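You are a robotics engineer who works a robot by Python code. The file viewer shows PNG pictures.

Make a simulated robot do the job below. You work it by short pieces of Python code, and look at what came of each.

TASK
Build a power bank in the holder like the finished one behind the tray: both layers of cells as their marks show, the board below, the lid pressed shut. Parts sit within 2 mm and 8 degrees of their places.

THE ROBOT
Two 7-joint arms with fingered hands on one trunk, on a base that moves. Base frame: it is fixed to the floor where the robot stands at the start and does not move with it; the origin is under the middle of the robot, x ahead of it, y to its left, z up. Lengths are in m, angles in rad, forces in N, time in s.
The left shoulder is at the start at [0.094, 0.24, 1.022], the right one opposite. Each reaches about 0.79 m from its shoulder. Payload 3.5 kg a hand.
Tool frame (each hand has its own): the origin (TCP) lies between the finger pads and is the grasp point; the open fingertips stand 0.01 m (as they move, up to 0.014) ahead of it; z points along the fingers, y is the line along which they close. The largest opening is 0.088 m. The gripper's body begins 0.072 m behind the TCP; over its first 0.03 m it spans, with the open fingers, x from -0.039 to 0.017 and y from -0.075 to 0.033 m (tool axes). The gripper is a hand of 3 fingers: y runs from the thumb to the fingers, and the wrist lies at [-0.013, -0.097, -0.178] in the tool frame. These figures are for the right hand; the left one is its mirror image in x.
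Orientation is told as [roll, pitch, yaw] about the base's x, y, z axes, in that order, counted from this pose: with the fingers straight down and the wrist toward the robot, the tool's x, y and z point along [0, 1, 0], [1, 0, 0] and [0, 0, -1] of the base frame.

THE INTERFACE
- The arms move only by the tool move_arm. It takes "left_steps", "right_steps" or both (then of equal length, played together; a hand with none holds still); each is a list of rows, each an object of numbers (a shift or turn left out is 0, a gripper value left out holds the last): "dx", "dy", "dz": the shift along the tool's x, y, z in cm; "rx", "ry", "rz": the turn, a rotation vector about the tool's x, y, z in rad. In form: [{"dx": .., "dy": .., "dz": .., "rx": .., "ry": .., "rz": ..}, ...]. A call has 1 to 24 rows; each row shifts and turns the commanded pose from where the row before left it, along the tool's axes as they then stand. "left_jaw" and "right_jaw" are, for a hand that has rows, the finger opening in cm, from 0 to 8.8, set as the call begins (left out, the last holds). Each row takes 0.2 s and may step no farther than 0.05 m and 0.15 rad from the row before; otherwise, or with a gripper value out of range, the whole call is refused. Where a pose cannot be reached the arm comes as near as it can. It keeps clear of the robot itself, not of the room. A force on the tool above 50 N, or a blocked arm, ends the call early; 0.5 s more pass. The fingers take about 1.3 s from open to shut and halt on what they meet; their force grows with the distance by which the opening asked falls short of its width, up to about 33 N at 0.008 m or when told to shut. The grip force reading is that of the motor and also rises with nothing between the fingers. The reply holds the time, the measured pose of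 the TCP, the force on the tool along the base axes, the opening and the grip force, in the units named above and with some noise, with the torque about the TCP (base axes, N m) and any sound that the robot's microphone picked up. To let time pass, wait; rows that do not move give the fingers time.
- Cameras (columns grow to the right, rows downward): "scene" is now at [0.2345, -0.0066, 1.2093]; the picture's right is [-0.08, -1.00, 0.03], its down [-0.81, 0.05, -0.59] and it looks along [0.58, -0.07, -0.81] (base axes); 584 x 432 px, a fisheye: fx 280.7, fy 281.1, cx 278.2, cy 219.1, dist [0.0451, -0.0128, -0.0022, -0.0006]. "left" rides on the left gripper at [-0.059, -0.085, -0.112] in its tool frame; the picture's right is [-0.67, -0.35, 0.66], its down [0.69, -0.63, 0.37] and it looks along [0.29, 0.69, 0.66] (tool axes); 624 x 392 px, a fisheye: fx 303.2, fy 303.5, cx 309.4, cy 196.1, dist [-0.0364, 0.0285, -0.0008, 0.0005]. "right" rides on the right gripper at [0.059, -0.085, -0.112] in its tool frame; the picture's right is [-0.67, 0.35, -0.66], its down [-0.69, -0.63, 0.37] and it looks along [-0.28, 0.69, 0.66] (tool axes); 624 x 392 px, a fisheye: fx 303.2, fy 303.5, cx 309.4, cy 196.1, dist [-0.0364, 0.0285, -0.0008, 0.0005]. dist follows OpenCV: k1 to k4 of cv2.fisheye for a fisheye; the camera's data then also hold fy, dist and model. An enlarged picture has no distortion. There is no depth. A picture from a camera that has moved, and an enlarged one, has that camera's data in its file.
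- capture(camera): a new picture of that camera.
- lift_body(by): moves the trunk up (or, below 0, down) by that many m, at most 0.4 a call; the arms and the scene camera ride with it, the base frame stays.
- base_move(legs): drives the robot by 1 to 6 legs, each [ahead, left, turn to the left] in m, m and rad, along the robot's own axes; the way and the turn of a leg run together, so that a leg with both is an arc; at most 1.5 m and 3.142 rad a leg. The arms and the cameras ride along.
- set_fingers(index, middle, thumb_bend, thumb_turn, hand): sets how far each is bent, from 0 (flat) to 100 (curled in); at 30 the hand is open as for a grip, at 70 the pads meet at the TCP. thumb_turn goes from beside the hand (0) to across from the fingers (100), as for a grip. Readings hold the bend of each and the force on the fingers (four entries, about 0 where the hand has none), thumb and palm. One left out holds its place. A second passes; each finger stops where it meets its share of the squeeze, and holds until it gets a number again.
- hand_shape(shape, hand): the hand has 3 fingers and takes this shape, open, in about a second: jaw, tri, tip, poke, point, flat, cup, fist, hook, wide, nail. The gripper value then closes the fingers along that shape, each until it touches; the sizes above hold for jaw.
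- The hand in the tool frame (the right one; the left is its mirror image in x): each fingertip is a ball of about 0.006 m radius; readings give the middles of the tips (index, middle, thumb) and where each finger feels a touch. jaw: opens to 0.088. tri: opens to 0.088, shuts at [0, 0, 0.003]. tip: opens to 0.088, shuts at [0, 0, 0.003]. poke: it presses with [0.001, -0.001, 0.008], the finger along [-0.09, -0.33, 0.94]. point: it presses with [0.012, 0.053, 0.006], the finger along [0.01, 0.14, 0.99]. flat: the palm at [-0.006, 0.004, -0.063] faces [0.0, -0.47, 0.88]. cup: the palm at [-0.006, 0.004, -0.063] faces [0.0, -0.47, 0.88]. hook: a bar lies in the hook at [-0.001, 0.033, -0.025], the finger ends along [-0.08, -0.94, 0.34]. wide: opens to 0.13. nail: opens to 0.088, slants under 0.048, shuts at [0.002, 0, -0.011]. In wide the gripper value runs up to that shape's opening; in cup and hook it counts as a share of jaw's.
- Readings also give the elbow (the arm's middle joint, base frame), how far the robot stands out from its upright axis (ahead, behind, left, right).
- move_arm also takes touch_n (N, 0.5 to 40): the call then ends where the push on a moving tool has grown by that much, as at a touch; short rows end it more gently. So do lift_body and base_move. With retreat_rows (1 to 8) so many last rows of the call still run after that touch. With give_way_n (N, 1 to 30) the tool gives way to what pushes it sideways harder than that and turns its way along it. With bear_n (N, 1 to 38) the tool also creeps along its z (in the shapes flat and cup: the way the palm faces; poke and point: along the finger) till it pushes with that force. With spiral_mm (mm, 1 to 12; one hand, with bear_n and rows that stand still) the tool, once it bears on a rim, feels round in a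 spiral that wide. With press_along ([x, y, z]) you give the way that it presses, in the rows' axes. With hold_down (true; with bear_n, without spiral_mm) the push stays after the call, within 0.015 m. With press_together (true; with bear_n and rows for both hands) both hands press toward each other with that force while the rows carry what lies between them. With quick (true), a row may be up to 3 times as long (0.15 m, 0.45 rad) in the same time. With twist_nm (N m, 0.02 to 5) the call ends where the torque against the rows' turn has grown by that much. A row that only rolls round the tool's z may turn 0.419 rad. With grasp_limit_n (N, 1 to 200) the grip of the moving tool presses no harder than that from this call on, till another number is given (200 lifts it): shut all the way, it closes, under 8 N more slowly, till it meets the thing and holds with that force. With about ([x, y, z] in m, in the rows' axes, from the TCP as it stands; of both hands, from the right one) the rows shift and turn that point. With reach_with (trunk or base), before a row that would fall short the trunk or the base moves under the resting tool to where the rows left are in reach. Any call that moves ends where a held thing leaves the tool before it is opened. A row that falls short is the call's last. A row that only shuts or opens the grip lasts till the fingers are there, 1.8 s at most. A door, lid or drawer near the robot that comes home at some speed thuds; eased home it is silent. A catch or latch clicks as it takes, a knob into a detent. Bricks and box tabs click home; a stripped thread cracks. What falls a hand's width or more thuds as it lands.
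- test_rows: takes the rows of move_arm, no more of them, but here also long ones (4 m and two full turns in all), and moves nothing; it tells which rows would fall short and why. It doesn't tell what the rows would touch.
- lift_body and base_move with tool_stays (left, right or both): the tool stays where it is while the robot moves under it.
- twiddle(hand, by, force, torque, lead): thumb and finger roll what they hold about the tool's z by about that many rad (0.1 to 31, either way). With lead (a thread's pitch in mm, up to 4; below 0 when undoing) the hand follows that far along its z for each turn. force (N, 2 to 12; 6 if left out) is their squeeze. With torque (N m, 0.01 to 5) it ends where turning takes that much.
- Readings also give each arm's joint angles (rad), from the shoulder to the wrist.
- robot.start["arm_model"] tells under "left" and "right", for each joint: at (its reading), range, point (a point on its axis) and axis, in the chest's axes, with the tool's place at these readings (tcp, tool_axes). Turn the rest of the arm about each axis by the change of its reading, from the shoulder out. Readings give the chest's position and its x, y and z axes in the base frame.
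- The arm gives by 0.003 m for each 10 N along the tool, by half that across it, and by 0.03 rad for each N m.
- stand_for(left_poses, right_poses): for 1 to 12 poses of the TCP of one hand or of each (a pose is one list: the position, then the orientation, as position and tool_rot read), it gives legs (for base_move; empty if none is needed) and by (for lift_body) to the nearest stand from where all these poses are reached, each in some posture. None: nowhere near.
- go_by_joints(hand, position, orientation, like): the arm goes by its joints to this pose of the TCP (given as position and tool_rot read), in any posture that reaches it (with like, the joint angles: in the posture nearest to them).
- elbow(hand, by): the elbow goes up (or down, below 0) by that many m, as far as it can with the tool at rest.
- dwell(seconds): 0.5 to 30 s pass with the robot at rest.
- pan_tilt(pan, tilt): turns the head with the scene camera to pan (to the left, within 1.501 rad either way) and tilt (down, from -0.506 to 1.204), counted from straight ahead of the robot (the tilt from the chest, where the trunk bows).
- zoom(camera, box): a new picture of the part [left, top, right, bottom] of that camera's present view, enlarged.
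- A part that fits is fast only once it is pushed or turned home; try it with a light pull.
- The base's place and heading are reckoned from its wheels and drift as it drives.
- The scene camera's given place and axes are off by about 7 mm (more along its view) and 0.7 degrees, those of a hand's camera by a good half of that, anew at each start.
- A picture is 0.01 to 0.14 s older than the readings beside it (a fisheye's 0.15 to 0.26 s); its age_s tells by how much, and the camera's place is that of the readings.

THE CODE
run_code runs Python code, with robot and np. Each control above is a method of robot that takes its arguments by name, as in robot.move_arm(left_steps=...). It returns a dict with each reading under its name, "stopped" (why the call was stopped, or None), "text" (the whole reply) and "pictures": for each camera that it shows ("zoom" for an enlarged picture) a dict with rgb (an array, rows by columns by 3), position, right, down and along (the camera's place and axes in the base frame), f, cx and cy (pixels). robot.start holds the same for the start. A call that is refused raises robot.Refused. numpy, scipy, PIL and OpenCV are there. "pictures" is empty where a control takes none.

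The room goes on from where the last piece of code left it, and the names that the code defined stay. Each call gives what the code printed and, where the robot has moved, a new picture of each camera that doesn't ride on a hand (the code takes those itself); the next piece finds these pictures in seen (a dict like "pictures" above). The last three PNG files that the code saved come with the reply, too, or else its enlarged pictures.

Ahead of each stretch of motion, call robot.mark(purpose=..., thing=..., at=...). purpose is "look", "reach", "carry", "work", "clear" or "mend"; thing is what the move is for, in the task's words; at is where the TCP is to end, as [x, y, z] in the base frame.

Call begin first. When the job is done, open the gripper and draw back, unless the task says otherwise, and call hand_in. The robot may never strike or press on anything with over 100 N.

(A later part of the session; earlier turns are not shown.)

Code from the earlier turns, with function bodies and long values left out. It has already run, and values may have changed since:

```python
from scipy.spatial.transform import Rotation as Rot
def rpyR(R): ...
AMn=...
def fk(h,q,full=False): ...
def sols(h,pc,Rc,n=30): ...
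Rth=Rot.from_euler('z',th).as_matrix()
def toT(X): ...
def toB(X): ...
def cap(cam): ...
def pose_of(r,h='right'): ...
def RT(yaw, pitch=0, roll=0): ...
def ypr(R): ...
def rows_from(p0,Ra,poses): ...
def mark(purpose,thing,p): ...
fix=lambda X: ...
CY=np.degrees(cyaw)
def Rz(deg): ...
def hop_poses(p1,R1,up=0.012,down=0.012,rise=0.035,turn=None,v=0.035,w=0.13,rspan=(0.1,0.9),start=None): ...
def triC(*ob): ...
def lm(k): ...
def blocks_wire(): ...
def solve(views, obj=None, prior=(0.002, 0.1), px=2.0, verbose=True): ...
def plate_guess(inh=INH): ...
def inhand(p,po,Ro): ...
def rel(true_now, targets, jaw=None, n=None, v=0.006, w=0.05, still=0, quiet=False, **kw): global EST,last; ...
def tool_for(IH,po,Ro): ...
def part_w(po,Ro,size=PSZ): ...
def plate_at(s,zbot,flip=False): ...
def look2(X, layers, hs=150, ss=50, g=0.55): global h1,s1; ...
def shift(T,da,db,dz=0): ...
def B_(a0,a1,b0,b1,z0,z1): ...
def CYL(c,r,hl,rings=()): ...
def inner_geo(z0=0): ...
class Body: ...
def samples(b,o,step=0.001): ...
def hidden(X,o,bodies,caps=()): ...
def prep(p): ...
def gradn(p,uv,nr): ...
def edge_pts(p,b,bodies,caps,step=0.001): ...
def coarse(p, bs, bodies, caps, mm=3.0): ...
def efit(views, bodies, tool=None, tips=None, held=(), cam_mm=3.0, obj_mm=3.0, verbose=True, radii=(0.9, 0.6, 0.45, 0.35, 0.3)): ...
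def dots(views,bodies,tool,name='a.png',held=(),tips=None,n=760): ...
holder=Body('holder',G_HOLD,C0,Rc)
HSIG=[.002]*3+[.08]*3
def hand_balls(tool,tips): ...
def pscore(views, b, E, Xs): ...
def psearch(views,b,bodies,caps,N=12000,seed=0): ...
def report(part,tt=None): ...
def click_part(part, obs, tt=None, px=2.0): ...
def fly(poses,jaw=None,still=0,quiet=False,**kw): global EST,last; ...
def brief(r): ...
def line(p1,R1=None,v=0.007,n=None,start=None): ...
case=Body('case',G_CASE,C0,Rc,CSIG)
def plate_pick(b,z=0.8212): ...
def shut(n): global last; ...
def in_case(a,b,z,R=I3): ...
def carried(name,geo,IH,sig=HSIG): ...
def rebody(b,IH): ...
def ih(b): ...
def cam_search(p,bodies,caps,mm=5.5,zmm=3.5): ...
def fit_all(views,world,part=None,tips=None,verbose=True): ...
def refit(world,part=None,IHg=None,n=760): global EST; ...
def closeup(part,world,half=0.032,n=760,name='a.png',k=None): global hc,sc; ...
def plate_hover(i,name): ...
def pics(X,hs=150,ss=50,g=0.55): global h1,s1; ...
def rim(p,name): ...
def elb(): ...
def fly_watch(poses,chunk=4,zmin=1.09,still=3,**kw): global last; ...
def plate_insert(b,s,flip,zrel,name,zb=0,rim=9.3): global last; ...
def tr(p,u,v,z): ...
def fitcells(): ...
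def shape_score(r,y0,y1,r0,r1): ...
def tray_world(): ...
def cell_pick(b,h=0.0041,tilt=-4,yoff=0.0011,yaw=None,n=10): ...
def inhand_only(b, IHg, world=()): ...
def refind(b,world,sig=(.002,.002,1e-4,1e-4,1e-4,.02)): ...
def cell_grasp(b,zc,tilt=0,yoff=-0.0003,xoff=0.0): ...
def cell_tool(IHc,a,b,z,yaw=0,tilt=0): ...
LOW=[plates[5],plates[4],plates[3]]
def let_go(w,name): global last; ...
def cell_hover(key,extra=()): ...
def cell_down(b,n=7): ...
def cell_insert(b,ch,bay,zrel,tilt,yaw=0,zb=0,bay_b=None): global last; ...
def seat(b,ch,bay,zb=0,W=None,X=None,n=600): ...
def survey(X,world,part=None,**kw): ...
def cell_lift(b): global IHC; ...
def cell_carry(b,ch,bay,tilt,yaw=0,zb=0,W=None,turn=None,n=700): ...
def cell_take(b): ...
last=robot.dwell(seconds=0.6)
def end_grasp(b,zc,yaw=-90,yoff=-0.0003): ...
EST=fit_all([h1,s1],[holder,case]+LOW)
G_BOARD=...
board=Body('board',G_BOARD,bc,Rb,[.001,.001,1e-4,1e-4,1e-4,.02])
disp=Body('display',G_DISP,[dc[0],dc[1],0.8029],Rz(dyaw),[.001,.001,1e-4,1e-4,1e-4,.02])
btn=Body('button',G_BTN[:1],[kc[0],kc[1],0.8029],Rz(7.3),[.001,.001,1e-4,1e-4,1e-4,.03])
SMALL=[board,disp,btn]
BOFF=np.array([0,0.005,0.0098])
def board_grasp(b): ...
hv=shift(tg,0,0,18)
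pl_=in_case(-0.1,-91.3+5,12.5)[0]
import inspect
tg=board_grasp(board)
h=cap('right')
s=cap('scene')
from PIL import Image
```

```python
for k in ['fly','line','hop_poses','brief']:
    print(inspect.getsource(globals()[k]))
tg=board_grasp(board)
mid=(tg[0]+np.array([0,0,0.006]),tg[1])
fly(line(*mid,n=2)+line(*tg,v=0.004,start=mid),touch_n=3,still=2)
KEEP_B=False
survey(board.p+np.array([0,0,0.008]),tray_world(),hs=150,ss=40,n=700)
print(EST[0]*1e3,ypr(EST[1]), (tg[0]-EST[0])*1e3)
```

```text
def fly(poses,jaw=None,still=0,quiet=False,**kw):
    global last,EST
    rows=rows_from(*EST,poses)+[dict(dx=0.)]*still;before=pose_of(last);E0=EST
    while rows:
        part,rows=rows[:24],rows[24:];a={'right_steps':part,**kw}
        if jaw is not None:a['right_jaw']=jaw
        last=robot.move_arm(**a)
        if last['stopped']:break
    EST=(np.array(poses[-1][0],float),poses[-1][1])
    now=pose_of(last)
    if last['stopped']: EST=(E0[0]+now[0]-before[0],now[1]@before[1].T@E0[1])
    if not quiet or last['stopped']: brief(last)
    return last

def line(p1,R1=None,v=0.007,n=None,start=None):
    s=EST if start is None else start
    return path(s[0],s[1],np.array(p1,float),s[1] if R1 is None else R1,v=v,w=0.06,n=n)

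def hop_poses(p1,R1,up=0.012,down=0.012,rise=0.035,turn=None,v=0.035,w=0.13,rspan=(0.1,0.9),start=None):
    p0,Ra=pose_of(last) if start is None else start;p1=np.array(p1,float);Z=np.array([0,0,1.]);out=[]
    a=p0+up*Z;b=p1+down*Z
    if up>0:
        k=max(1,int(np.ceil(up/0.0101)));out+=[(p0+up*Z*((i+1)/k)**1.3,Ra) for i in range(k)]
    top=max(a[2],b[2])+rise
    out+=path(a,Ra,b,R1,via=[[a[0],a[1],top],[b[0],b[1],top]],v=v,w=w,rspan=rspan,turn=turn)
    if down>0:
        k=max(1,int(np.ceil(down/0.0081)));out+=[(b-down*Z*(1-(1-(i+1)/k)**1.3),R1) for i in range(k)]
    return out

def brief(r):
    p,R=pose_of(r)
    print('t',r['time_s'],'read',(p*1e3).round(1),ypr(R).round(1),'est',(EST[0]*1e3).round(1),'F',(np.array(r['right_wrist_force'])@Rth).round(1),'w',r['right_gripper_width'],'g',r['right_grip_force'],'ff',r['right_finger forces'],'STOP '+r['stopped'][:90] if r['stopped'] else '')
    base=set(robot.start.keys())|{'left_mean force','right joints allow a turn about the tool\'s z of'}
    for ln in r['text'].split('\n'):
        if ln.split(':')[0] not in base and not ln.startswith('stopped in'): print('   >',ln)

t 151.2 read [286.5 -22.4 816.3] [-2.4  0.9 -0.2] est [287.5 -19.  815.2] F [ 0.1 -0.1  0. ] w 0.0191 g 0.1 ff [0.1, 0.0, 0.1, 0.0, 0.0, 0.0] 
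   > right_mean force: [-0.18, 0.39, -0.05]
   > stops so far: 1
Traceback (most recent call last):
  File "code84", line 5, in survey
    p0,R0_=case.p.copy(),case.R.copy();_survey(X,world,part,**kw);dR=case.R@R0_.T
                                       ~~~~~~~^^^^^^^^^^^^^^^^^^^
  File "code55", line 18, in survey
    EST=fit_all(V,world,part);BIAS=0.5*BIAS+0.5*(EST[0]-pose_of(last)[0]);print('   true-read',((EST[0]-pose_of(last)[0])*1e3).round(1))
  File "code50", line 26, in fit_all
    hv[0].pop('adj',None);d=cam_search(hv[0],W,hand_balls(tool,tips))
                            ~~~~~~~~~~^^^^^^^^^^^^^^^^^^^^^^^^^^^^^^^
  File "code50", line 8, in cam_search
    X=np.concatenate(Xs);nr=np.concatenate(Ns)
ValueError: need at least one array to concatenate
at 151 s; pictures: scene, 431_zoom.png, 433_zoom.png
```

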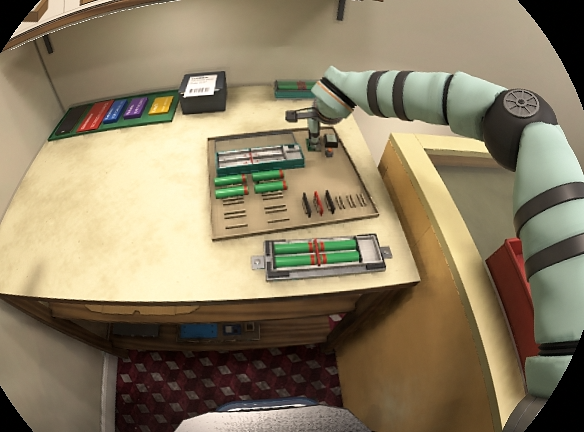

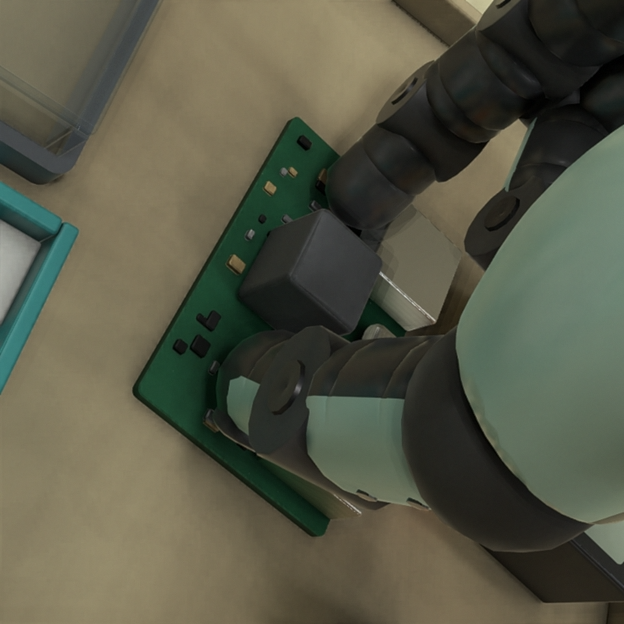

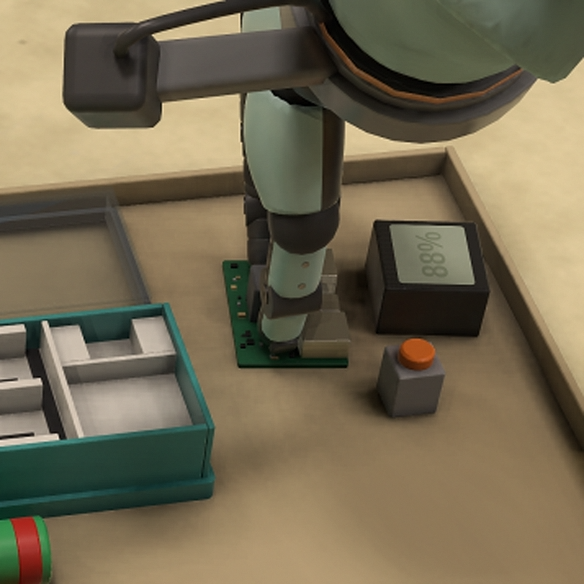

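```python
survey(board.p+np.array([0,0,0.008]),SMALL,hs=170,ss=40,n=700)
print(EST[0]*1e3,ypr(EST[1]), (tg[0]-EST[0])*1e3)
```

```text
coarse [1.2 1.9 0.6]
tool off [ 0.2 -0.2 -0.4 -1.1  1.9 -2.2] true [287.8 -19.8 815.5] [-2.47  0.11 -0.07]
   [('right', 'board', 298, 346, 0.09), ('right', 'button', 34, 36, 0.14), ('scene', 'board', 282, 325, 0.21), ('scene', 'display', 340, 375, 0.25), ('scene', 'button', 109, 123, 0.18)]
   true-read [ 1.3  2.6 -0.8]
[287.8291 -19.8141 815.5043] [-2.4745  0.1073 -0.0702] [-0.3627  0.8325 -0.2865]
at 151 s; pictures: a.png
```

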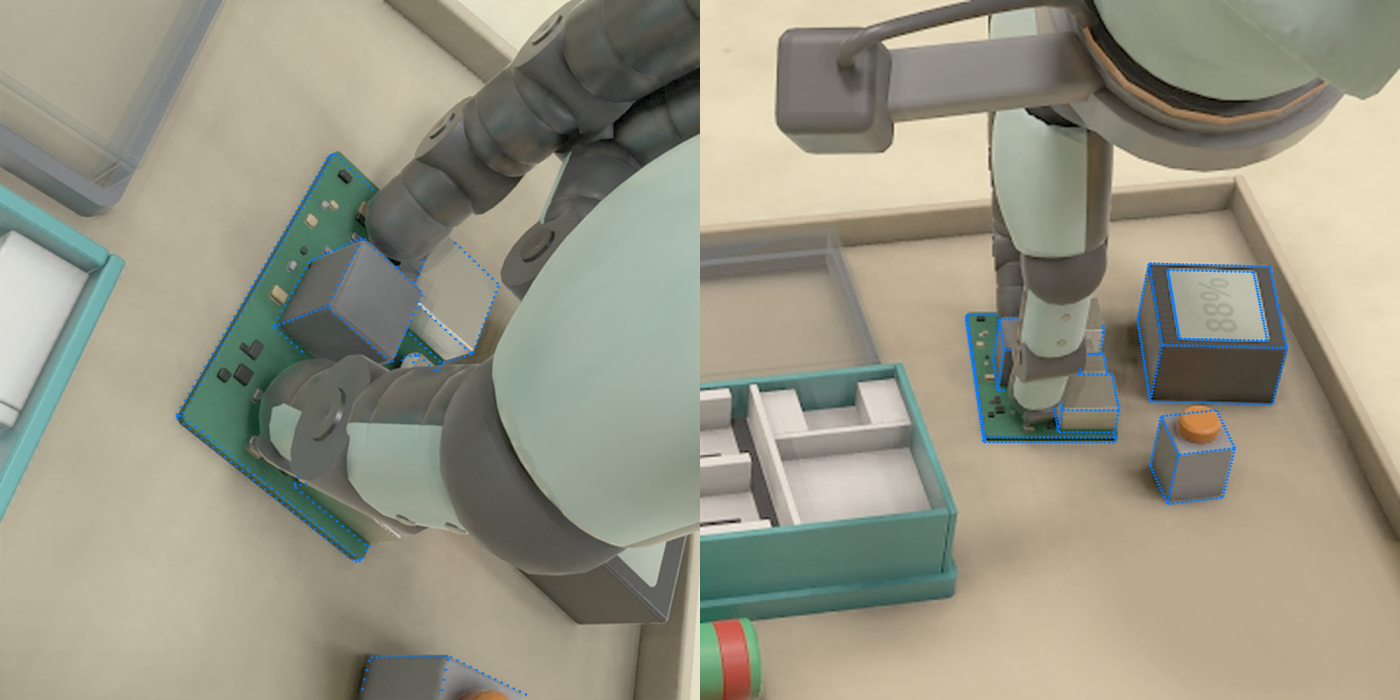

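```python
shut(10)
IH=ih(board); board.sig=HSIG; board.half=0.034
pl=tool_for(IH,*in_case(-0.1,-91.3,9.3+5.5)); print(pl[0]*1e3,ypr(pl[1]))
mark('carry','board',tool_for(IH,*in_case(-0.1,-91.3,0))[0])
fly(line(EST[0]+np.array([0,0,0.012]),v=0.006),still=2)
survey(EST[0]+np.array([0,0,-0.005]),[disp,btn],board,hs=170,ss=40,n=700,IHg=IH)
print(IH[0]*1e3, ih(board)[0]*1e3, Rot.from_matrix(board.R).as_euler('xyz',degrees=True))
```

```text
t 152.5 read [286.5 -22.2 816.3] [-2.4  0.9 -0.2] est [287.8 -19.8 815.5] F [-0.4  0.5  0. ] w 0.012 g 10.2 ff [7.9, 0.0, 0.0, 0.0, 7.8, 0.0] 
   > right_mean force: [-0.05, -0.2, 0.17]
   > right_touch: [[0.0009, 0.0079, 0.0025], -, [-0.0002, -0.0044, 0.0015]]
   > stops so far: 1
   tips [[0.0008, 0.0108, 0.0031], [-0.0063, -0.003, -0.0435], [0.0002, -0.0086, 0.0022]]
[ -7.9463 -68.7273 839.9329] [ 0.7181  0.1074 -0.0703]
t 153.8 read [285.4 -21.3 828. ] [-2.4  0.9 -0.2] est [287.8 -19.8 827.5] F [ 0.8  0.8 -0.1] w 0.0119 g 9.5 ff [7.9, 0.0, 0.1, 0.1, 7.9, 0.0] 
   > right_mean force: [-0.15, 0.09, -0.6]
   > right_touch: [[-0.0002, 0.007, 0.0029], -, [0.0002, -0.0057, 0.0012]]
   > stops so far: 1
coarse [1.6 0.1 1.2]
tool off [-0.1  0.3 -0.1  0.4 -0.2  1.6] true [288.4 -19.5 828.4] [-2.38  0.1  -0.05]
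   [('right', 'display', 35, 36, 0.02), ('right', 'button', 15, 16, 0.05), ('scene', 'display', 345, 375, 0.17), ('scene', 'button', 100, 123, 0.21)]
   scores [1.74, 1.74, 1.74] 1.76
   board [298.53 -47.76 814.82] rpy [ 1.46  0.38 -2.82] in hand [-4.71  1.56 13.55]
   true-read [2.9 1.8 0.4]
[-3.9695 -0.8642 12.693 ] [-4.7065  1.5566 13.5504] [ 1.4634  0.3805 -1.9844]
at 154 s; pictures: scene, a.png
```

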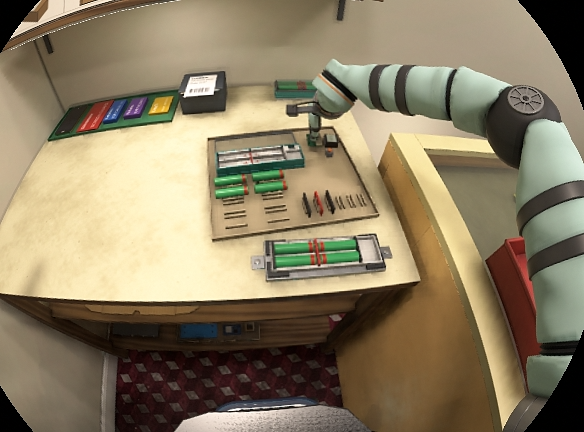

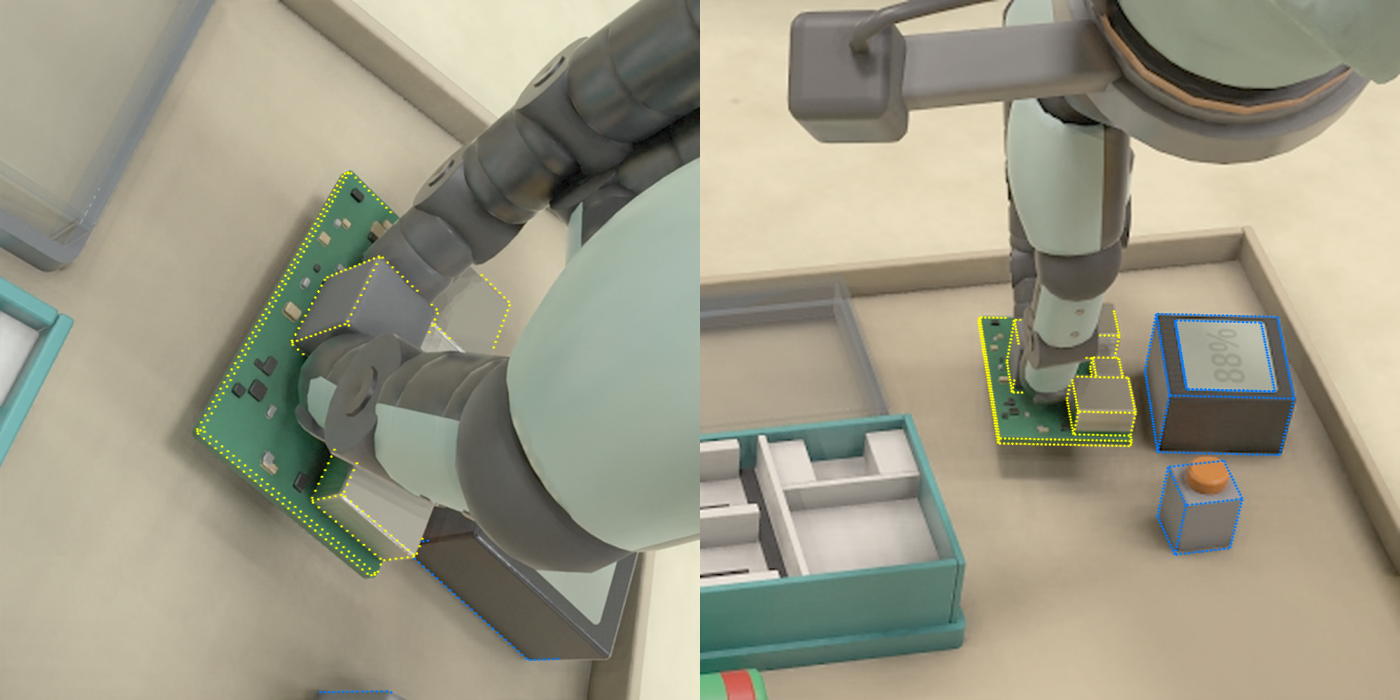

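```python
IH=ih(board); print('elbow',elb())
pl=tool_for(IH,*in_case(-0.1,-91.3,9.3+5.0)); print(pl[0]*1e3,ypr(pl[1]))
ps=hop_poses(*pl,up=0.012,down=0.010,rise=0.02,v=0.028,start=EST);print(len(ps))
fly(ps,still=3); print('elbow',elb())
WL=[holder,case]+LOW
survey(in_case(0,-85,8)[0],WL,board,hs=210,ss=60,n=760,IHg=IH)
print(ih(board)[0]*1e3)
```

```text
elbow [-0.0411 -0.1709  1.1099]
[-10.45   -67.6743 840.1599] [ 0.4528 -0.2955 -1.5096]
17
t 158.0 read [ -7.7 -69.4 855. ] [ 0.4  0.3 -1.7] est [-10.5 -67.7 840.2] F [-0.8 -0.3 -1.2] w 0.012 g 10.1 ff [7.8, 0.0, 0.1, 0.0, 7.8, 0.0] 
   > right_touch: [[0.0003, 0.0069, 0.0036], -, [-0.0002, -0.0046, 0.0022]]
   > right hand out of reach, approached as far as the arm can: row 15 (row 15: joint 3, 4 at its end (1 is at the shoulder); short by 0.006 m and 0.0 rad)
   > stops so far: 1
elbow [-0.1599 -0.2606  1.2504]
coarse [-0. -1. -1.]
tool off [ 0.1  0.1 -0.5 -2.7 -1.1 -1.7] true [ -7.6 -70.3 853.5] [ 0.3   0.22 -1.82]
   [('right', 'holder', 173, 183, 0.16), ('right', 'case', 750, 785, 0.09), ('scene', 'holder', 66, 188, 0.14), ('scene', 'case', 600, 711, 0.17)]
   case [ -0.72  -0.32 812.45] rpy [ 0.   -0.    0.08] sd [0.11 0.09 0.01] [0.   0.   0.07]
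   scores [1.67, 1.67, 1.67] 1.67
   board [  1.25 -93.83 840.62] rpy [-0.12 -0.13  0.18] in hand [-3.99  0.81 13.04]
   true-read [ 0.1 -0.9 -1.5]
[-3.993   0.8118 13.0377]
at 158 s; pictures: scene, a.png
```

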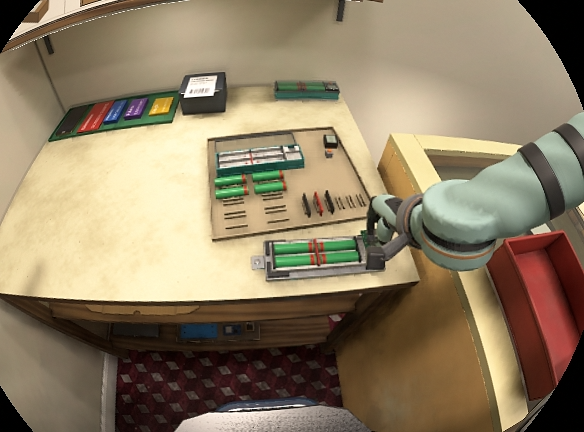

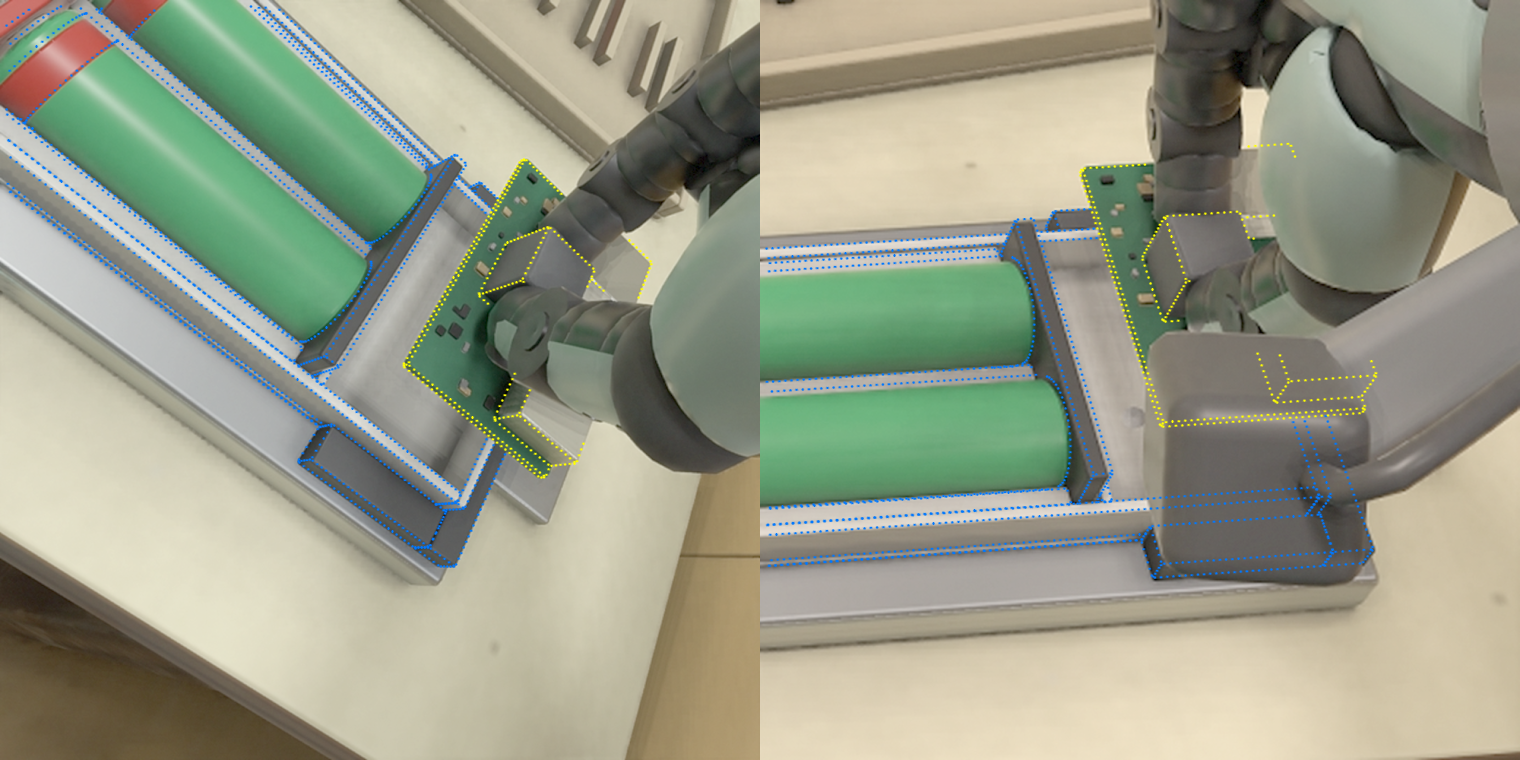

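```python
print(last['right_joint angles'], last['trunk travel left (down, up)'])
print([ (j['range']) for j in robot.start['arm_model']['right']['joints']] if 'joints' in robot.start['arm_model']['right'] else robot.start['arm_model']['right'])
IH=ih(board)
t0=tool_for(IH,*in_case(-0.1,-91.3,0))
r=robot.test_rows(right_steps=rows_from(*EST,line(*t0,v=0.007)));print(r['text'][:1500])
```

```text
[2.69, 1.129, -2.56, 2.515, -2.595, 1.002, -1.314] [-0.122, 0.332]
{'at': [2.56092, 0.89518, -1.32191, 2.04256, -2.06472, 1.98269, -2.08043], 'range': [[-1.15192, 2.96706], [-0.40143, 2.56563], [-2.56563, 2.56563], [0.03491, 2.51327], [-2.86234, 2.86234], [-2.86234, 2.86234], [-3.00197, 3.00197]], 'point': [[0.0364, -0.1744, 0.0002], [0.0473, -0.2311, 0.0351], [0.0881, -0.2611, 0.1099], [0.1859, -0.3039, 0.294], [0.1873, -0.2097, 0.3118], [0.1631, -0.0175, 0.2954], [0.2077, -0.0174, 0.2632]], 'axis': [[-0.0006, -0.9557, 0.2942], [0.8379, -0.1611, -0.5215], [0.4516, -0.332, 0.8281], [-0.8876, -0.0728, 0.4548], [-0.1245, 0.9886, -0.0846], [-0.0361, 0.4239, -0.905], [0.8115, 0.0015, -0.5843]], 'slides': [False, False, False, False, False, False, False], 'tcp': [0.3083, -0.0045, 0.1543], 'tool_axes': [[-0.0007, 1.0, 0.0017], [0.955, 0.0002, 0.2965], [0.2965, 0.0018, -0.9551]]}
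every row is in reach
right fingertips at the last pose, as now bent (base frame): [[0.692, 0.212, 0.824], [0.685, 0.2, 0.876], [0.676, 0.201, 0.825]]
at 158 s; pictures: scene
```

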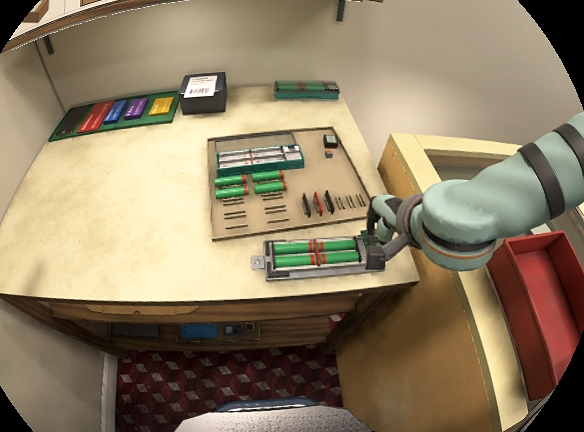

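```python
print(last['chest position'],last['chest axes'])
Cp_=np.array(last['chest position']);CR_=np.array(last['chest axes']).T
def toChest(p,R): return CR_.T@(toB(p)-Cp_), CR_.T@(Rth@R)
q=np.array(last['right_joint angles'])
pc,Rc_=toChest(*pose_of(last));pf,Rf_=fk('right',q);print((pf-pc)*1e3, Rot.from_matrix(Rf_@Rc_.T).as_rotvec())
for z in (14,10,5,0):
    t=tool_for(IH,*in_case(-0.1,-91.3,z))
    pc,Rc_=toChest(*t)
    S=sols('right',pc,Rc_,40)
    print(z,[(round(m,2),qq.round(2)) for m,qq in S[:3]])
```

```text
[0.2602, 0.1404, 1.035] [[0.7875, 0.5449, -0.2879], [-0.5691, 0.8222, -0.0008], [0.2363, 0.1645, 0.9577]]
[-3.0817 -1.66    0.7684] [ 0.0005 -0.0052  0.0001]
14 [(np.float64(0.03), array([-1.12,  2.41,  1.34,  2.38,  1.32, -1.4 ,  2.08]))]
10 [(np.float64(0.03), array([-1.12,  2.42,  1.33,  2.38,  1.31, -1.39,  2.09])), (np.float64(0.02), array([-1.13,  2.42,  1.34,  2.38,  1.31, -1.4 ,  2.08]))]
5 [(np.float64(0.04), array([-0.74,  2.52,  0.91,  2.39,  1.24, -1.16,  2.18]))]
0 [(np.float64(0.04), array([ 0.65, -0.36,  0.16,  2.48,  0.72, -2.75,  0.83])), (np.float64(0.03), array([-0.74,  2.54,  0.9 ,  2.39, -2.56,  1.15, -1.57])), (np.float64(0.03), array([ 0.8 ,  0.88, -0.44,  2.49,  1.58, -2.47,  2.04]))]
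at 158 s; pictures: none, as the robot has not moved
```

```python
def selfmotion(q,p,R,steps=30,ds=0.08):
    m=AMn['right'];out=[]
    def solve(q):
        for k in range(30):
            pp,RR,P_,A=fk('right',q,True)
            e=np.r_[p-pp,0.3*Rot.from_matrix(R@RR.T).as_rotvec()]
            J=np.r_[np.cross(A,pp-P_).T,0.3*A.T]
            if np.linalg.norm(e)<1e-5:break
            q=q+np.linalg.pinv(J)@e
        return q,np.linalg.svd(J)[2][-1],P_
    q0,n0,P_=solve(np.array(q,float))
    for sg in(-1,1):
        q,n=q0.copy(),n0*sg
        for i in range(steps):
            q,n2,P_=solve(q+n*ds);n=n2*np.sign(n2@n)
            out.append((sg*(i+1),q.copy(),P_[3]))
    out.append((0,q0,solve(q0)[2][3]))
    return sorted(out,key=lambda t:t[0])
t=tool_for(IH,*in_case(-0.1,-91.3,0));pc,Rc_=toChest(*t)
off=fk('right',q)[0]-toChest(*pose_of(last))[0]
m=AMn['right']
for i,qq,el in selfmotion(q,pc+off,Rc_)[::3]:
    print(i,qq.round(2),'margin',round(min((qq-m['rng'][:,0]).min(),(m['rng'][:,1]-qq).min()),3),'elbow',toT(Cp_+CR_@el).round(3))
r=robot.stand_for(right_poses=[list(toB(t[0]))+list(rpyR(Rth@t[1]))]);print(r.get('legs'),r.get('by'))
```

```text
-30 [ 1.3   1.31 -1.05  2.52 -2.91  1.85 -2.21] margin -0.046 elbow [-0.154 -0.361  1.019]
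-27 [ 1.43  1.35 -1.2   2.53 -2.86  1.77 -2.11] margin -0.015 elbow [-0.151 -0.359  1.042]
-24 [ 1.56  1.37 -1.35  2.53 -2.83  1.69 -2.02] margin -0.017 elbow [-0.149 -0.356  1.064]
-21 [ 1.7   1.38 -1.51  2.53 -2.8   1.62 -1.94] margin -0.019 elbow [-0.146 -0.351  1.085]
-18 [ 1.84  1.38 -1.67  2.53 -2.78  1.55 -1.86] margin -0.018 elbow [-0.144 -0.345  1.105]
-15 [ 1.98  1.37 -1.83  2.53 -2.76  1.47 -1.77] margin -0.017 elbow [-0.142 -0.336  1.125]
-12 [ 2.11  1.34 -1.99  2.53 -2.74  1.4  -1.68] margin -0.014 elbow [-0.141 -0.326  1.146]
-9 [ 2.24  1.3  -2.14  2.52 -2.73  1.32 -1.59] margin -0.009 elbow [-0.139 -0.313  1.167]
-6 [ 2.36  1.24 -2.29  2.52 -2.72  1.24 -1.48] margin -0.005 elbow [-0.137 -0.297  1.189]
-3 [ 2.47  1.17 -2.42  2.51 -2.72  1.15 -1.36] margin 0.001 elbow [-0.136 -0.276  1.211]
0 [ 2.56  1.08 -2.54  2.51 -2.73  1.05 -1.22] margin 0.006 elbow [-0.136 -0.252  1.232]
3 [ 2.64  0.98 -2.64  2.5  -2.76  0.96 -1.07] margin -0.07 elbow [-0.136 -0.224  1.251]
6 [ 2.7   0.88 -2.72  2.5  -2.8   0.88 -0.91] margin -0.154 elbow [-0.138 -0.194  1.267]
9 [ 2.75  0.77 -2.79  2.5  -2.86  0.81 -0.73] margin -0.224 elbow [-0.14  -0.163  1.278]
12 [ 2.78  0.67 -2.85  2.49 -2.95  0.75 -0.55] margin -0.283 elbow [-0.143 -0.133  1.285]
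15 [ 2.81  0.57 -2.9   2.49 -3.04  0.71 -0.37] margin -0.333 elbow [-0.146 -0.103  1.289]
18 [ 2.83  0.48 -2.94  2.49 -3.15  0.69 -0.19] margin -0.377 elbow [-0.151 -0.076  1.29 ]
21 [ 2.85  0.38 -2.98  2.49 -3.27  0.67 -0.01] margin -0.418 elbow [-0.155 -0.049  1.288]
24 [ 2.86  0.29 -3.02  2.49 -3.4   0.68  0.17] margin -0.535 elbow [-0.16  -0.022  1.283]
27 [ 2.87  0.19 -3.06  2.49 -3.52  0.69  0.34] margin -0.661 elbow [-0.166  0.004  1.275]
30 [ 2.87  0.09 -3.1   2.49 -3.65  0.72  0.51] margin -0.787 elbow [-0.173  0.03   1.264]
[] 0.0
at 158 s; pictures: scene
```

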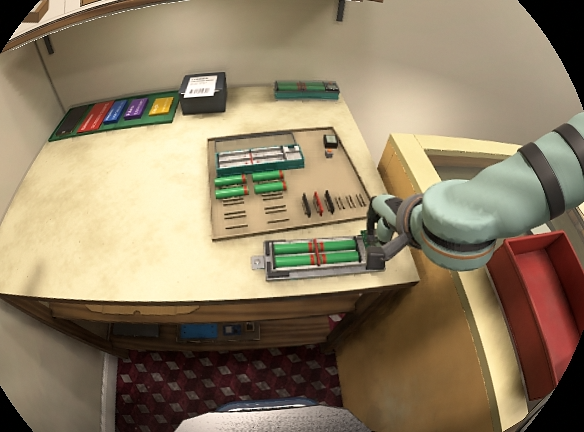

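```python
def Ry(d): return Rot.from_euler('y',d,degrees=True).as_matrix()
def Rx(d): return Rot.from_euler('x',d,degrees=True).as_matrix()
for til in (2.5,):
  for z in (12,1):
    t=tool_for(IH,*in_case(-0.1,-91.3,z,Ry(til)));pc,Rc_=toChest(*t);print(z,t[0]*1e3,ypr(t[1]))
    for i,qq,el in selfmotion(q,pc+off,Rc_,steps=12)[::3]:
        print('  ',i,qq.round(2),'margin',round(min((qq-m['rng'][:,0]).min(),(m['rng'][:,1]-qq).min()),3),'elbow',toT(Cp_+CR_@el).round(3))
```

```text
12 [ -9.0146 -68.131  837.382 ] [ 0.1969  2.8556 -1.7357]
   -12 [ 2.18  1.36 -2.    2.5  -2.61  1.35 -1.74] margin 0.01 elbow [-0.147 -0.326  1.158]
   -9 [ 2.31  1.31 -2.15  2.5  -2.59  1.27 -1.65] margin 0.014 elbow [-0.147 -0.313  1.179]
   -6 [ 2.43  1.26 -2.29  2.49 -2.58  1.18 -1.55] margin 0.019 elbow [-0.146 -0.297  1.2  ]
   -3 [ 2.54  1.18 -2.43  2.49 -2.57  1.08 -1.44] margin 0.025 elbow [-0.147 -0.277  1.222]
   0 [ 2.63  1.1  -2.54  2.48 -2.57  0.97 -1.31] margin 0.021 elbow [-0.147 -0.254  1.243]
   3 [ 2.7   1.   -2.65  2.48 -2.6   0.87 -1.16] margin -0.08 elbow [-0.149 -0.226  1.262]
   6 [ 2.76  0.9  -2.73  2.48 -2.64  0.78 -1.  ] margin -0.163 elbow [-0.151 -0.197  1.278]
   9 [ 2.81  0.8  -2.8   2.47 -2.71  0.7  -0.83] margin -0.232 elbow [-0.154 -0.168  1.289]
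   12 [ 2.84  0.7  -2.85  2.47 -2.8   0.63 -0.65] margin -0.288 elbow [-0.157 -0.141  1.296]
1 [ -9.0146 -68.131  826.382 ] [ 0.1969  2.8556 -1.7357]
   -12 [ 2.13  1.34 -1.99  2.5  -2.65  1.36 -1.72] margin 0.014 elbow [-0.142 -0.325  1.15 ]
   -9 [ 2.26  1.3  -2.14  2.49 -2.64  1.28 -1.63] margin 0.019 elbow [-0.14  -0.312  1.171]
   -6 [ 2.38  1.24 -2.29  2.49 -2.63  1.19 -1.52] margin 0.023 elbow [-0.139 -0.296  1.193]
   -3 [ 2.49  1.17 -2.42  2.48 -2.62  1.09 -1.41] margin 0.029 elbow [-0.139 -0.276  1.215]
   0 [ 2.58  1.08 -2.54  2.48 -2.63  0.99 -1.27] margin 0.029 elbow [-0.139 -0.252  1.236]
   3 [ 2.66  0.99 -2.64  2.48 -2.65  0.89 -1.12] margin -0.071 elbow [-0.139 -0.224  1.254]
   6 [ 2.72  0.88 -2.72  2.47 -2.7   0.8  -0.96] margin -0.155 elbow [-0.141 -0.195  1.27 ]
   9 [ 2.76  0.78 -2.79  2.47 -2.77  0.73 -0.79] margin -0.224 elbow [-0.143 -0.166  1.281]
   12 [ 2.79  0.69 -2.85  2.47 -2.85  0.67 -0.61] margin -0.281 elbow [-0.146 -0.137  1.288]
at 158 s; pictures: none, as the robot has not moved
```

```python
t=tool_for(IH,*in_case(-0.1,-91.3,12.3,Ry(2.5)))
fly(line(*t,v=0.007),touch_n=3,still=2); print(last['right_joint angles'])
survey(in_case(0,-85,8)[0],WL,board,hs=210,ss=60,n=760,IHg=IH)
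def rel_case(b,c=None):
    c=case if c is None else c
    print('  ',b.name,'in',c.name,(c.R.T@(b.p-c.p)*1e3).round(2),'rpy',Rot.from_matrix(c.R.T@b.R).as_euler('xyz',degrees=True).round(2))
rel_case(board)
```

```text
t 159.5 read [ -9.4 -66.7 840.4] [ 0.5  2.8 -1.7] est [ -9.  -68.1 837.7] F [-0.5 -0.5 -0.4] w 0.012 g 10.2 ff [7.8, 0.1, 0.0, 0.1, 7.7, 0.1] 
   > right_mean force: [-0.18, -0.02, -0.26]
   > right_touch: [[0.0003, 0.0071, 0.0023], -, [-0.0004, -0.0049, 0.0016]]
   > stops so far: 1
[2.576, 1.166, -2.461, 2.491, -2.566, 1.051, -1.408]
coarse [ 1.4 -1.5 -1.5]
tool off [ 0.   0.3  0.2 -5.  -1.2  1.5] true [ -7.4 -68.5 837.3] [ 0.27  2.79 -2.02]
   [('right', 'holder', 170, 177, 0.14), ('right', 'case', 631, 659, 0.08), ('scene', 'holder', 119, 194, 0.12), ('scene', 'case', 543, 658, 0.17)]
   case [ -0.67  -0.12 812.45] rpy [ 0.   -0.    0.04] sd [0.11 0.08 0.01] [0.   0.   0.07]
   scores [1.39, 1.39, 1.39] 1.4
   board [  1.26 -92.15 824.33] rpy [-1.03  1.45  0.91] in hand [-4.04  1.13 13.05]
   true-read [ 2.  -1.8 -3.1]
   board in case [  1.87 -92.03  11.88] rpy [-1.03  1.45  0.87]
at 160 s; pictures: scene, a.png
```

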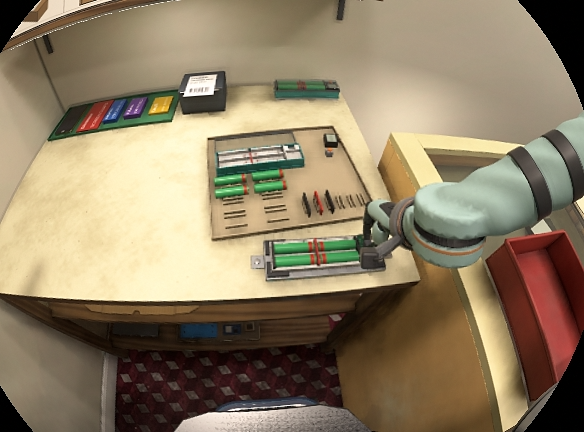

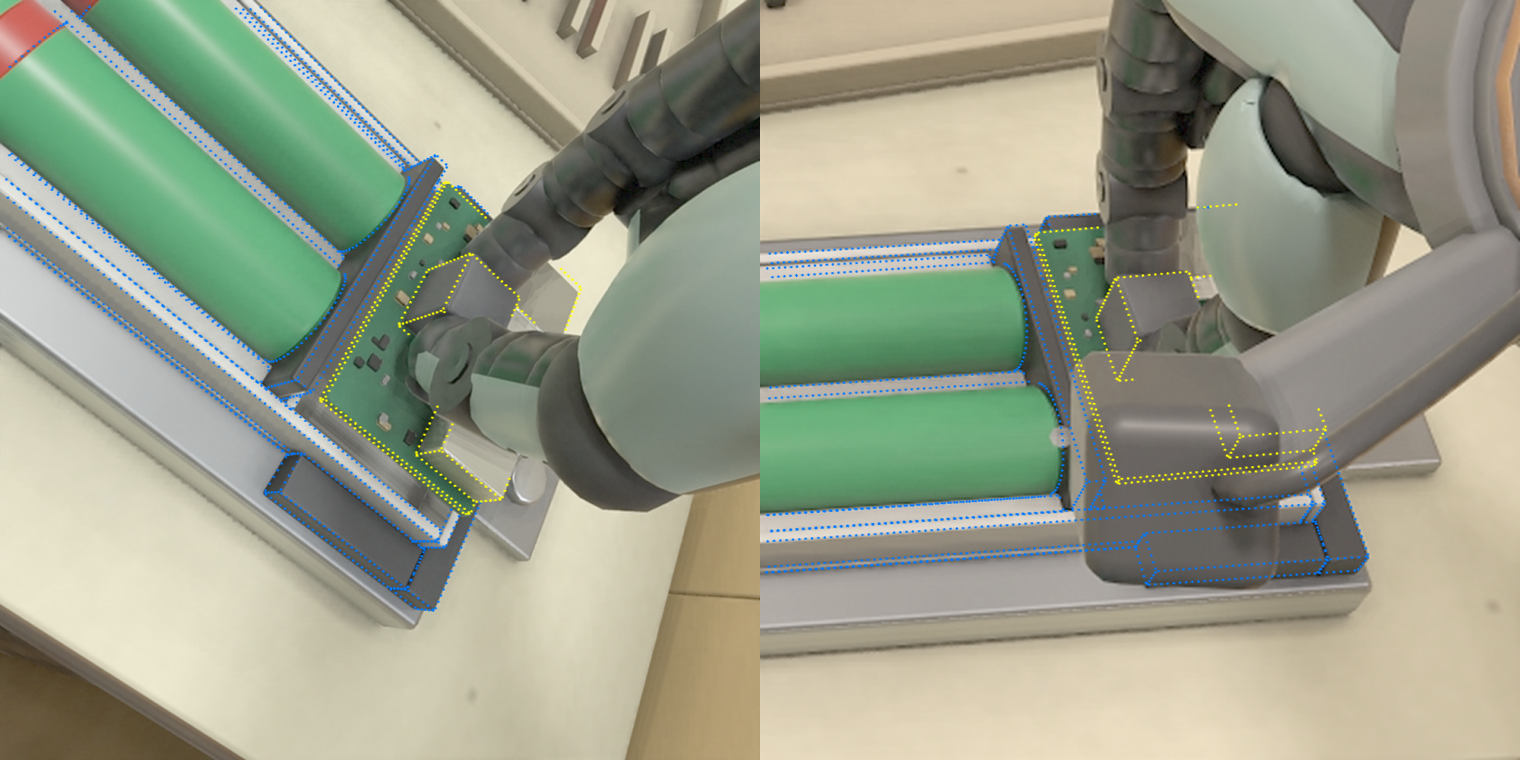

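```python
IH=ih(board)
t=tool_for(IH,*in_case(-0.1,-91.3,11.3,Ry(1.8)@Rx(-0.5)@Rz(0.15)))
fly(line(*t,n=2),touch_n=3,still=2); print(last['right_joint angles'])
KEEP_B=True
survey(in_case(0,-85,8)[0],WL,board,hs=170,ss=46,n=760,IHg=IH)
rel_case(board)
```

```text
t 160.4 read [ -9.1 -67.  838.2] [-0.1  3.4 -1.4] est [ -9.2 -67.9 836.7] F [ 0.3  0.3 -0.1] w 0.012 g 10.3 ff [7.8, 0.1, 0.2, 0.1, 7.8, 0.0] 
   > right_mean force: [0.06, -0.19, 0.23]
   > right_touch: [[-0.0015, 0.0065, 0.0023], -, [0.0006, -0.0058, 0.0022]]
   > stops so far: 1
[2.52, 1.201, -2.403, 2.489, -2.559, 1.087, -1.454]
coarse [-0.7 -0.4  0.2]
tool off [ 0.   0.2  0.1 -5.5  0.7  2.2] true [ -9.1 -68.  836.7] [-0.33  3.19 -1.81]
   [('right', 'holder', 170, 179, 0.08), ('right', 'case', 457, 492, 0.07), ('scene', 'holder', 123, 201, 0.16), ('scene', 'case', 539, 683, 0.1)]
   case [ -0.73   0.   812.45] rpy [ 0.   -0.    0.06] sd [0.1  0.08 0.01] [0.   0.   0.06]
   scores [1.41, 1.41, 1.41] 1.41
   board [ -1.   -91.48 824.  ] rpy [-0.06  3.08 -0.13] in hand [-3.95  0.65 12.83]
   true-read [ 0.  -1.1 -1.5]
   board in case [ -0.37 -91.48  11.55] rpy [-0.06  3.08 -0.2 ]
at 160 s; pictures: scene, a.png, b.png
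```

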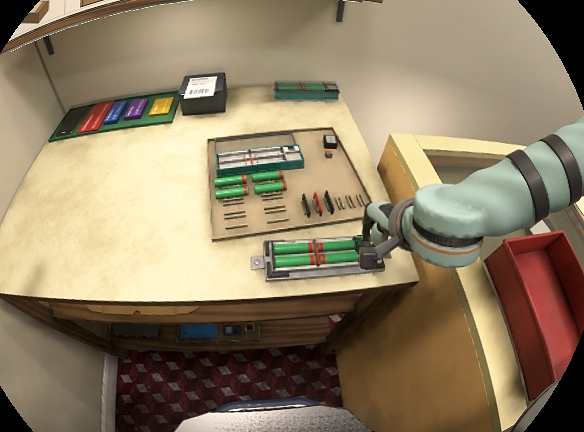

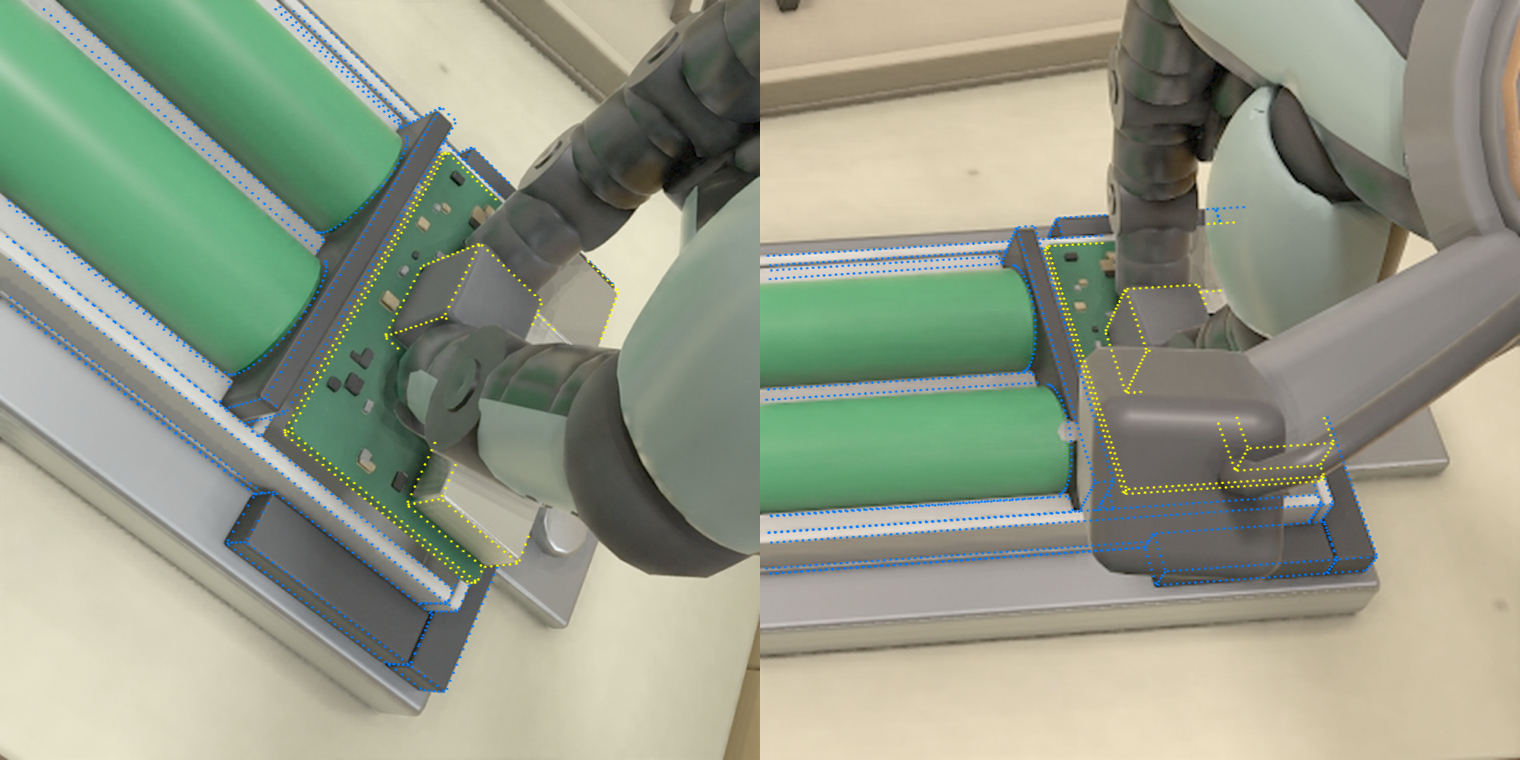

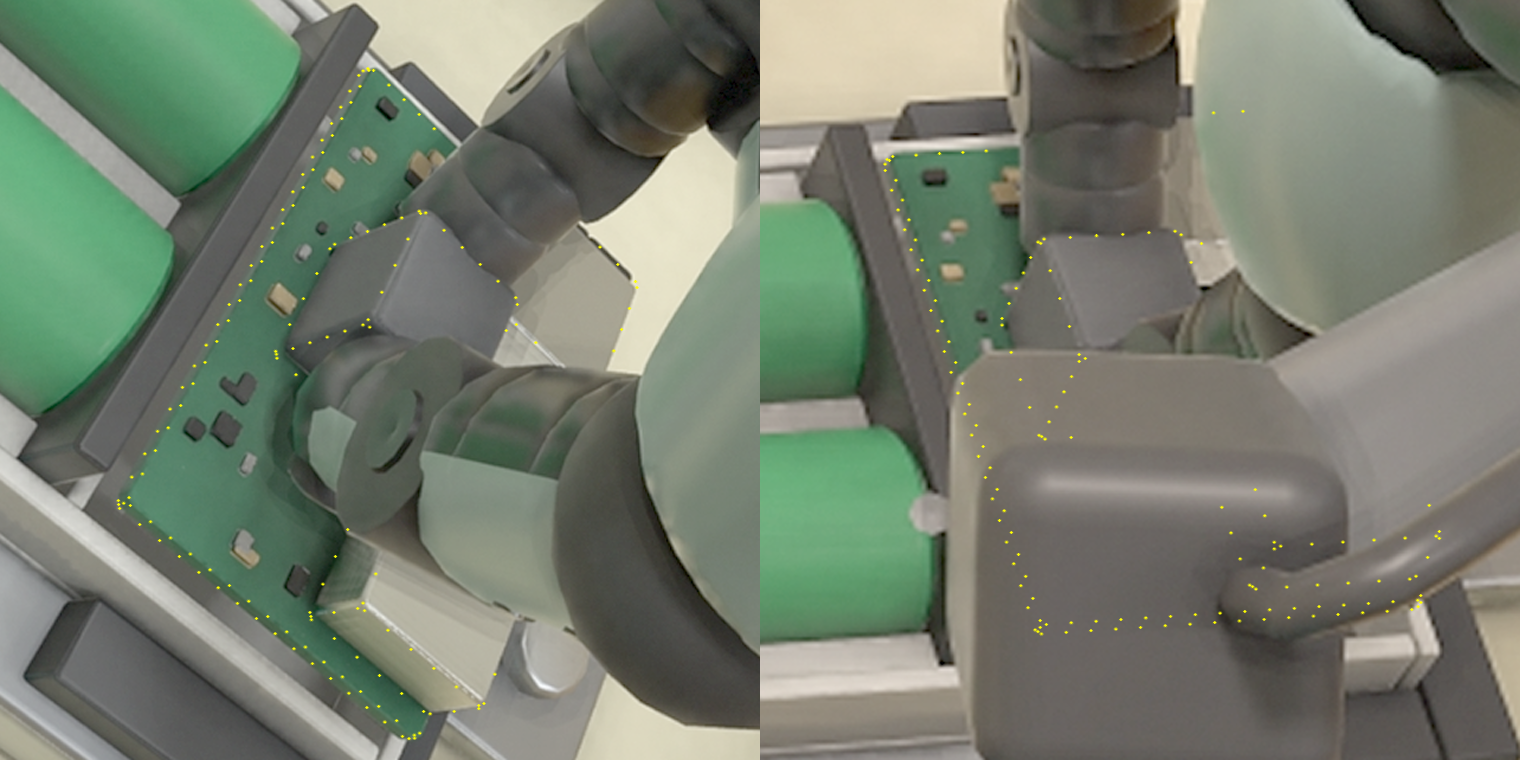

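```python
IH=ih(board)
t=tool_for(IH,*in_case(-0.2,-91.35,1.3,Ry(2.6)@Rz(-0.1)))
fly(line(*t,v=0.003),touch_n=2.5,still=1); print(last['right_joint angles'])
KEEP_B=False
survey(in_case(0,-85,8)[0],WL,board,hs=170,ss=46,n=760,IHg=IH)
rel_case(board)
```

```text
t 161.9 read [-10.1 -66.3 834.2] [-0.1  3.3 -1.3] est [-10.  -67.3 832.7] F [0.3 0.5 2.6] w 0.0127 g 9.6 ff [8.5, 0.0, 0.0, 0.1, 8.1, 0.1] STOP stopped in row 5 (right hand): the force on the tool changed by as much as was asked; the 
   > right_touch: [[0.0012, 0.0068, 0.0029], -, [0.0, -0.0047, 0.0015]]
   > stops so far: 1
[2.433, 1.25, -2.304, 2.499, -2.581, 1.169, -1.524]
coarse [-0.3  0.2 -0.4]
tool off [ 0.1 -0.1 -0.2 -3.7  2.7  1.8] true [ -9.9 -67.1 832. ] [-0.24  3.23 -1.91]
   [('right', 'holder', 192, 205, 0.09), ('right', 'case', 443, 476, 0.06), ('scene', 'holder', 106, 199, 0.12), ('scene', 'case', 501, 676, 0.11)]
   case [ -0.86  -0.04 812.45] rpy [-0.   -0.    0.09] sd [0.1  0.08 0.01] [0.   0.   0.06]
   scores [1.36, 1.36, 1.36] 1.4
   board [ -1.38 -90.31 819.79] rpy [ 0.35 -0.67 -0.4 ] in hand [-3.67  1.06 12.26]
   true-read [ 0.2 -0.9 -2.2]
   board in case [ -0.66 -90.27   7.34] rpy [ 0.35 -0.67 -0.49]
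at 162 s; pictures: scene, a.png
```

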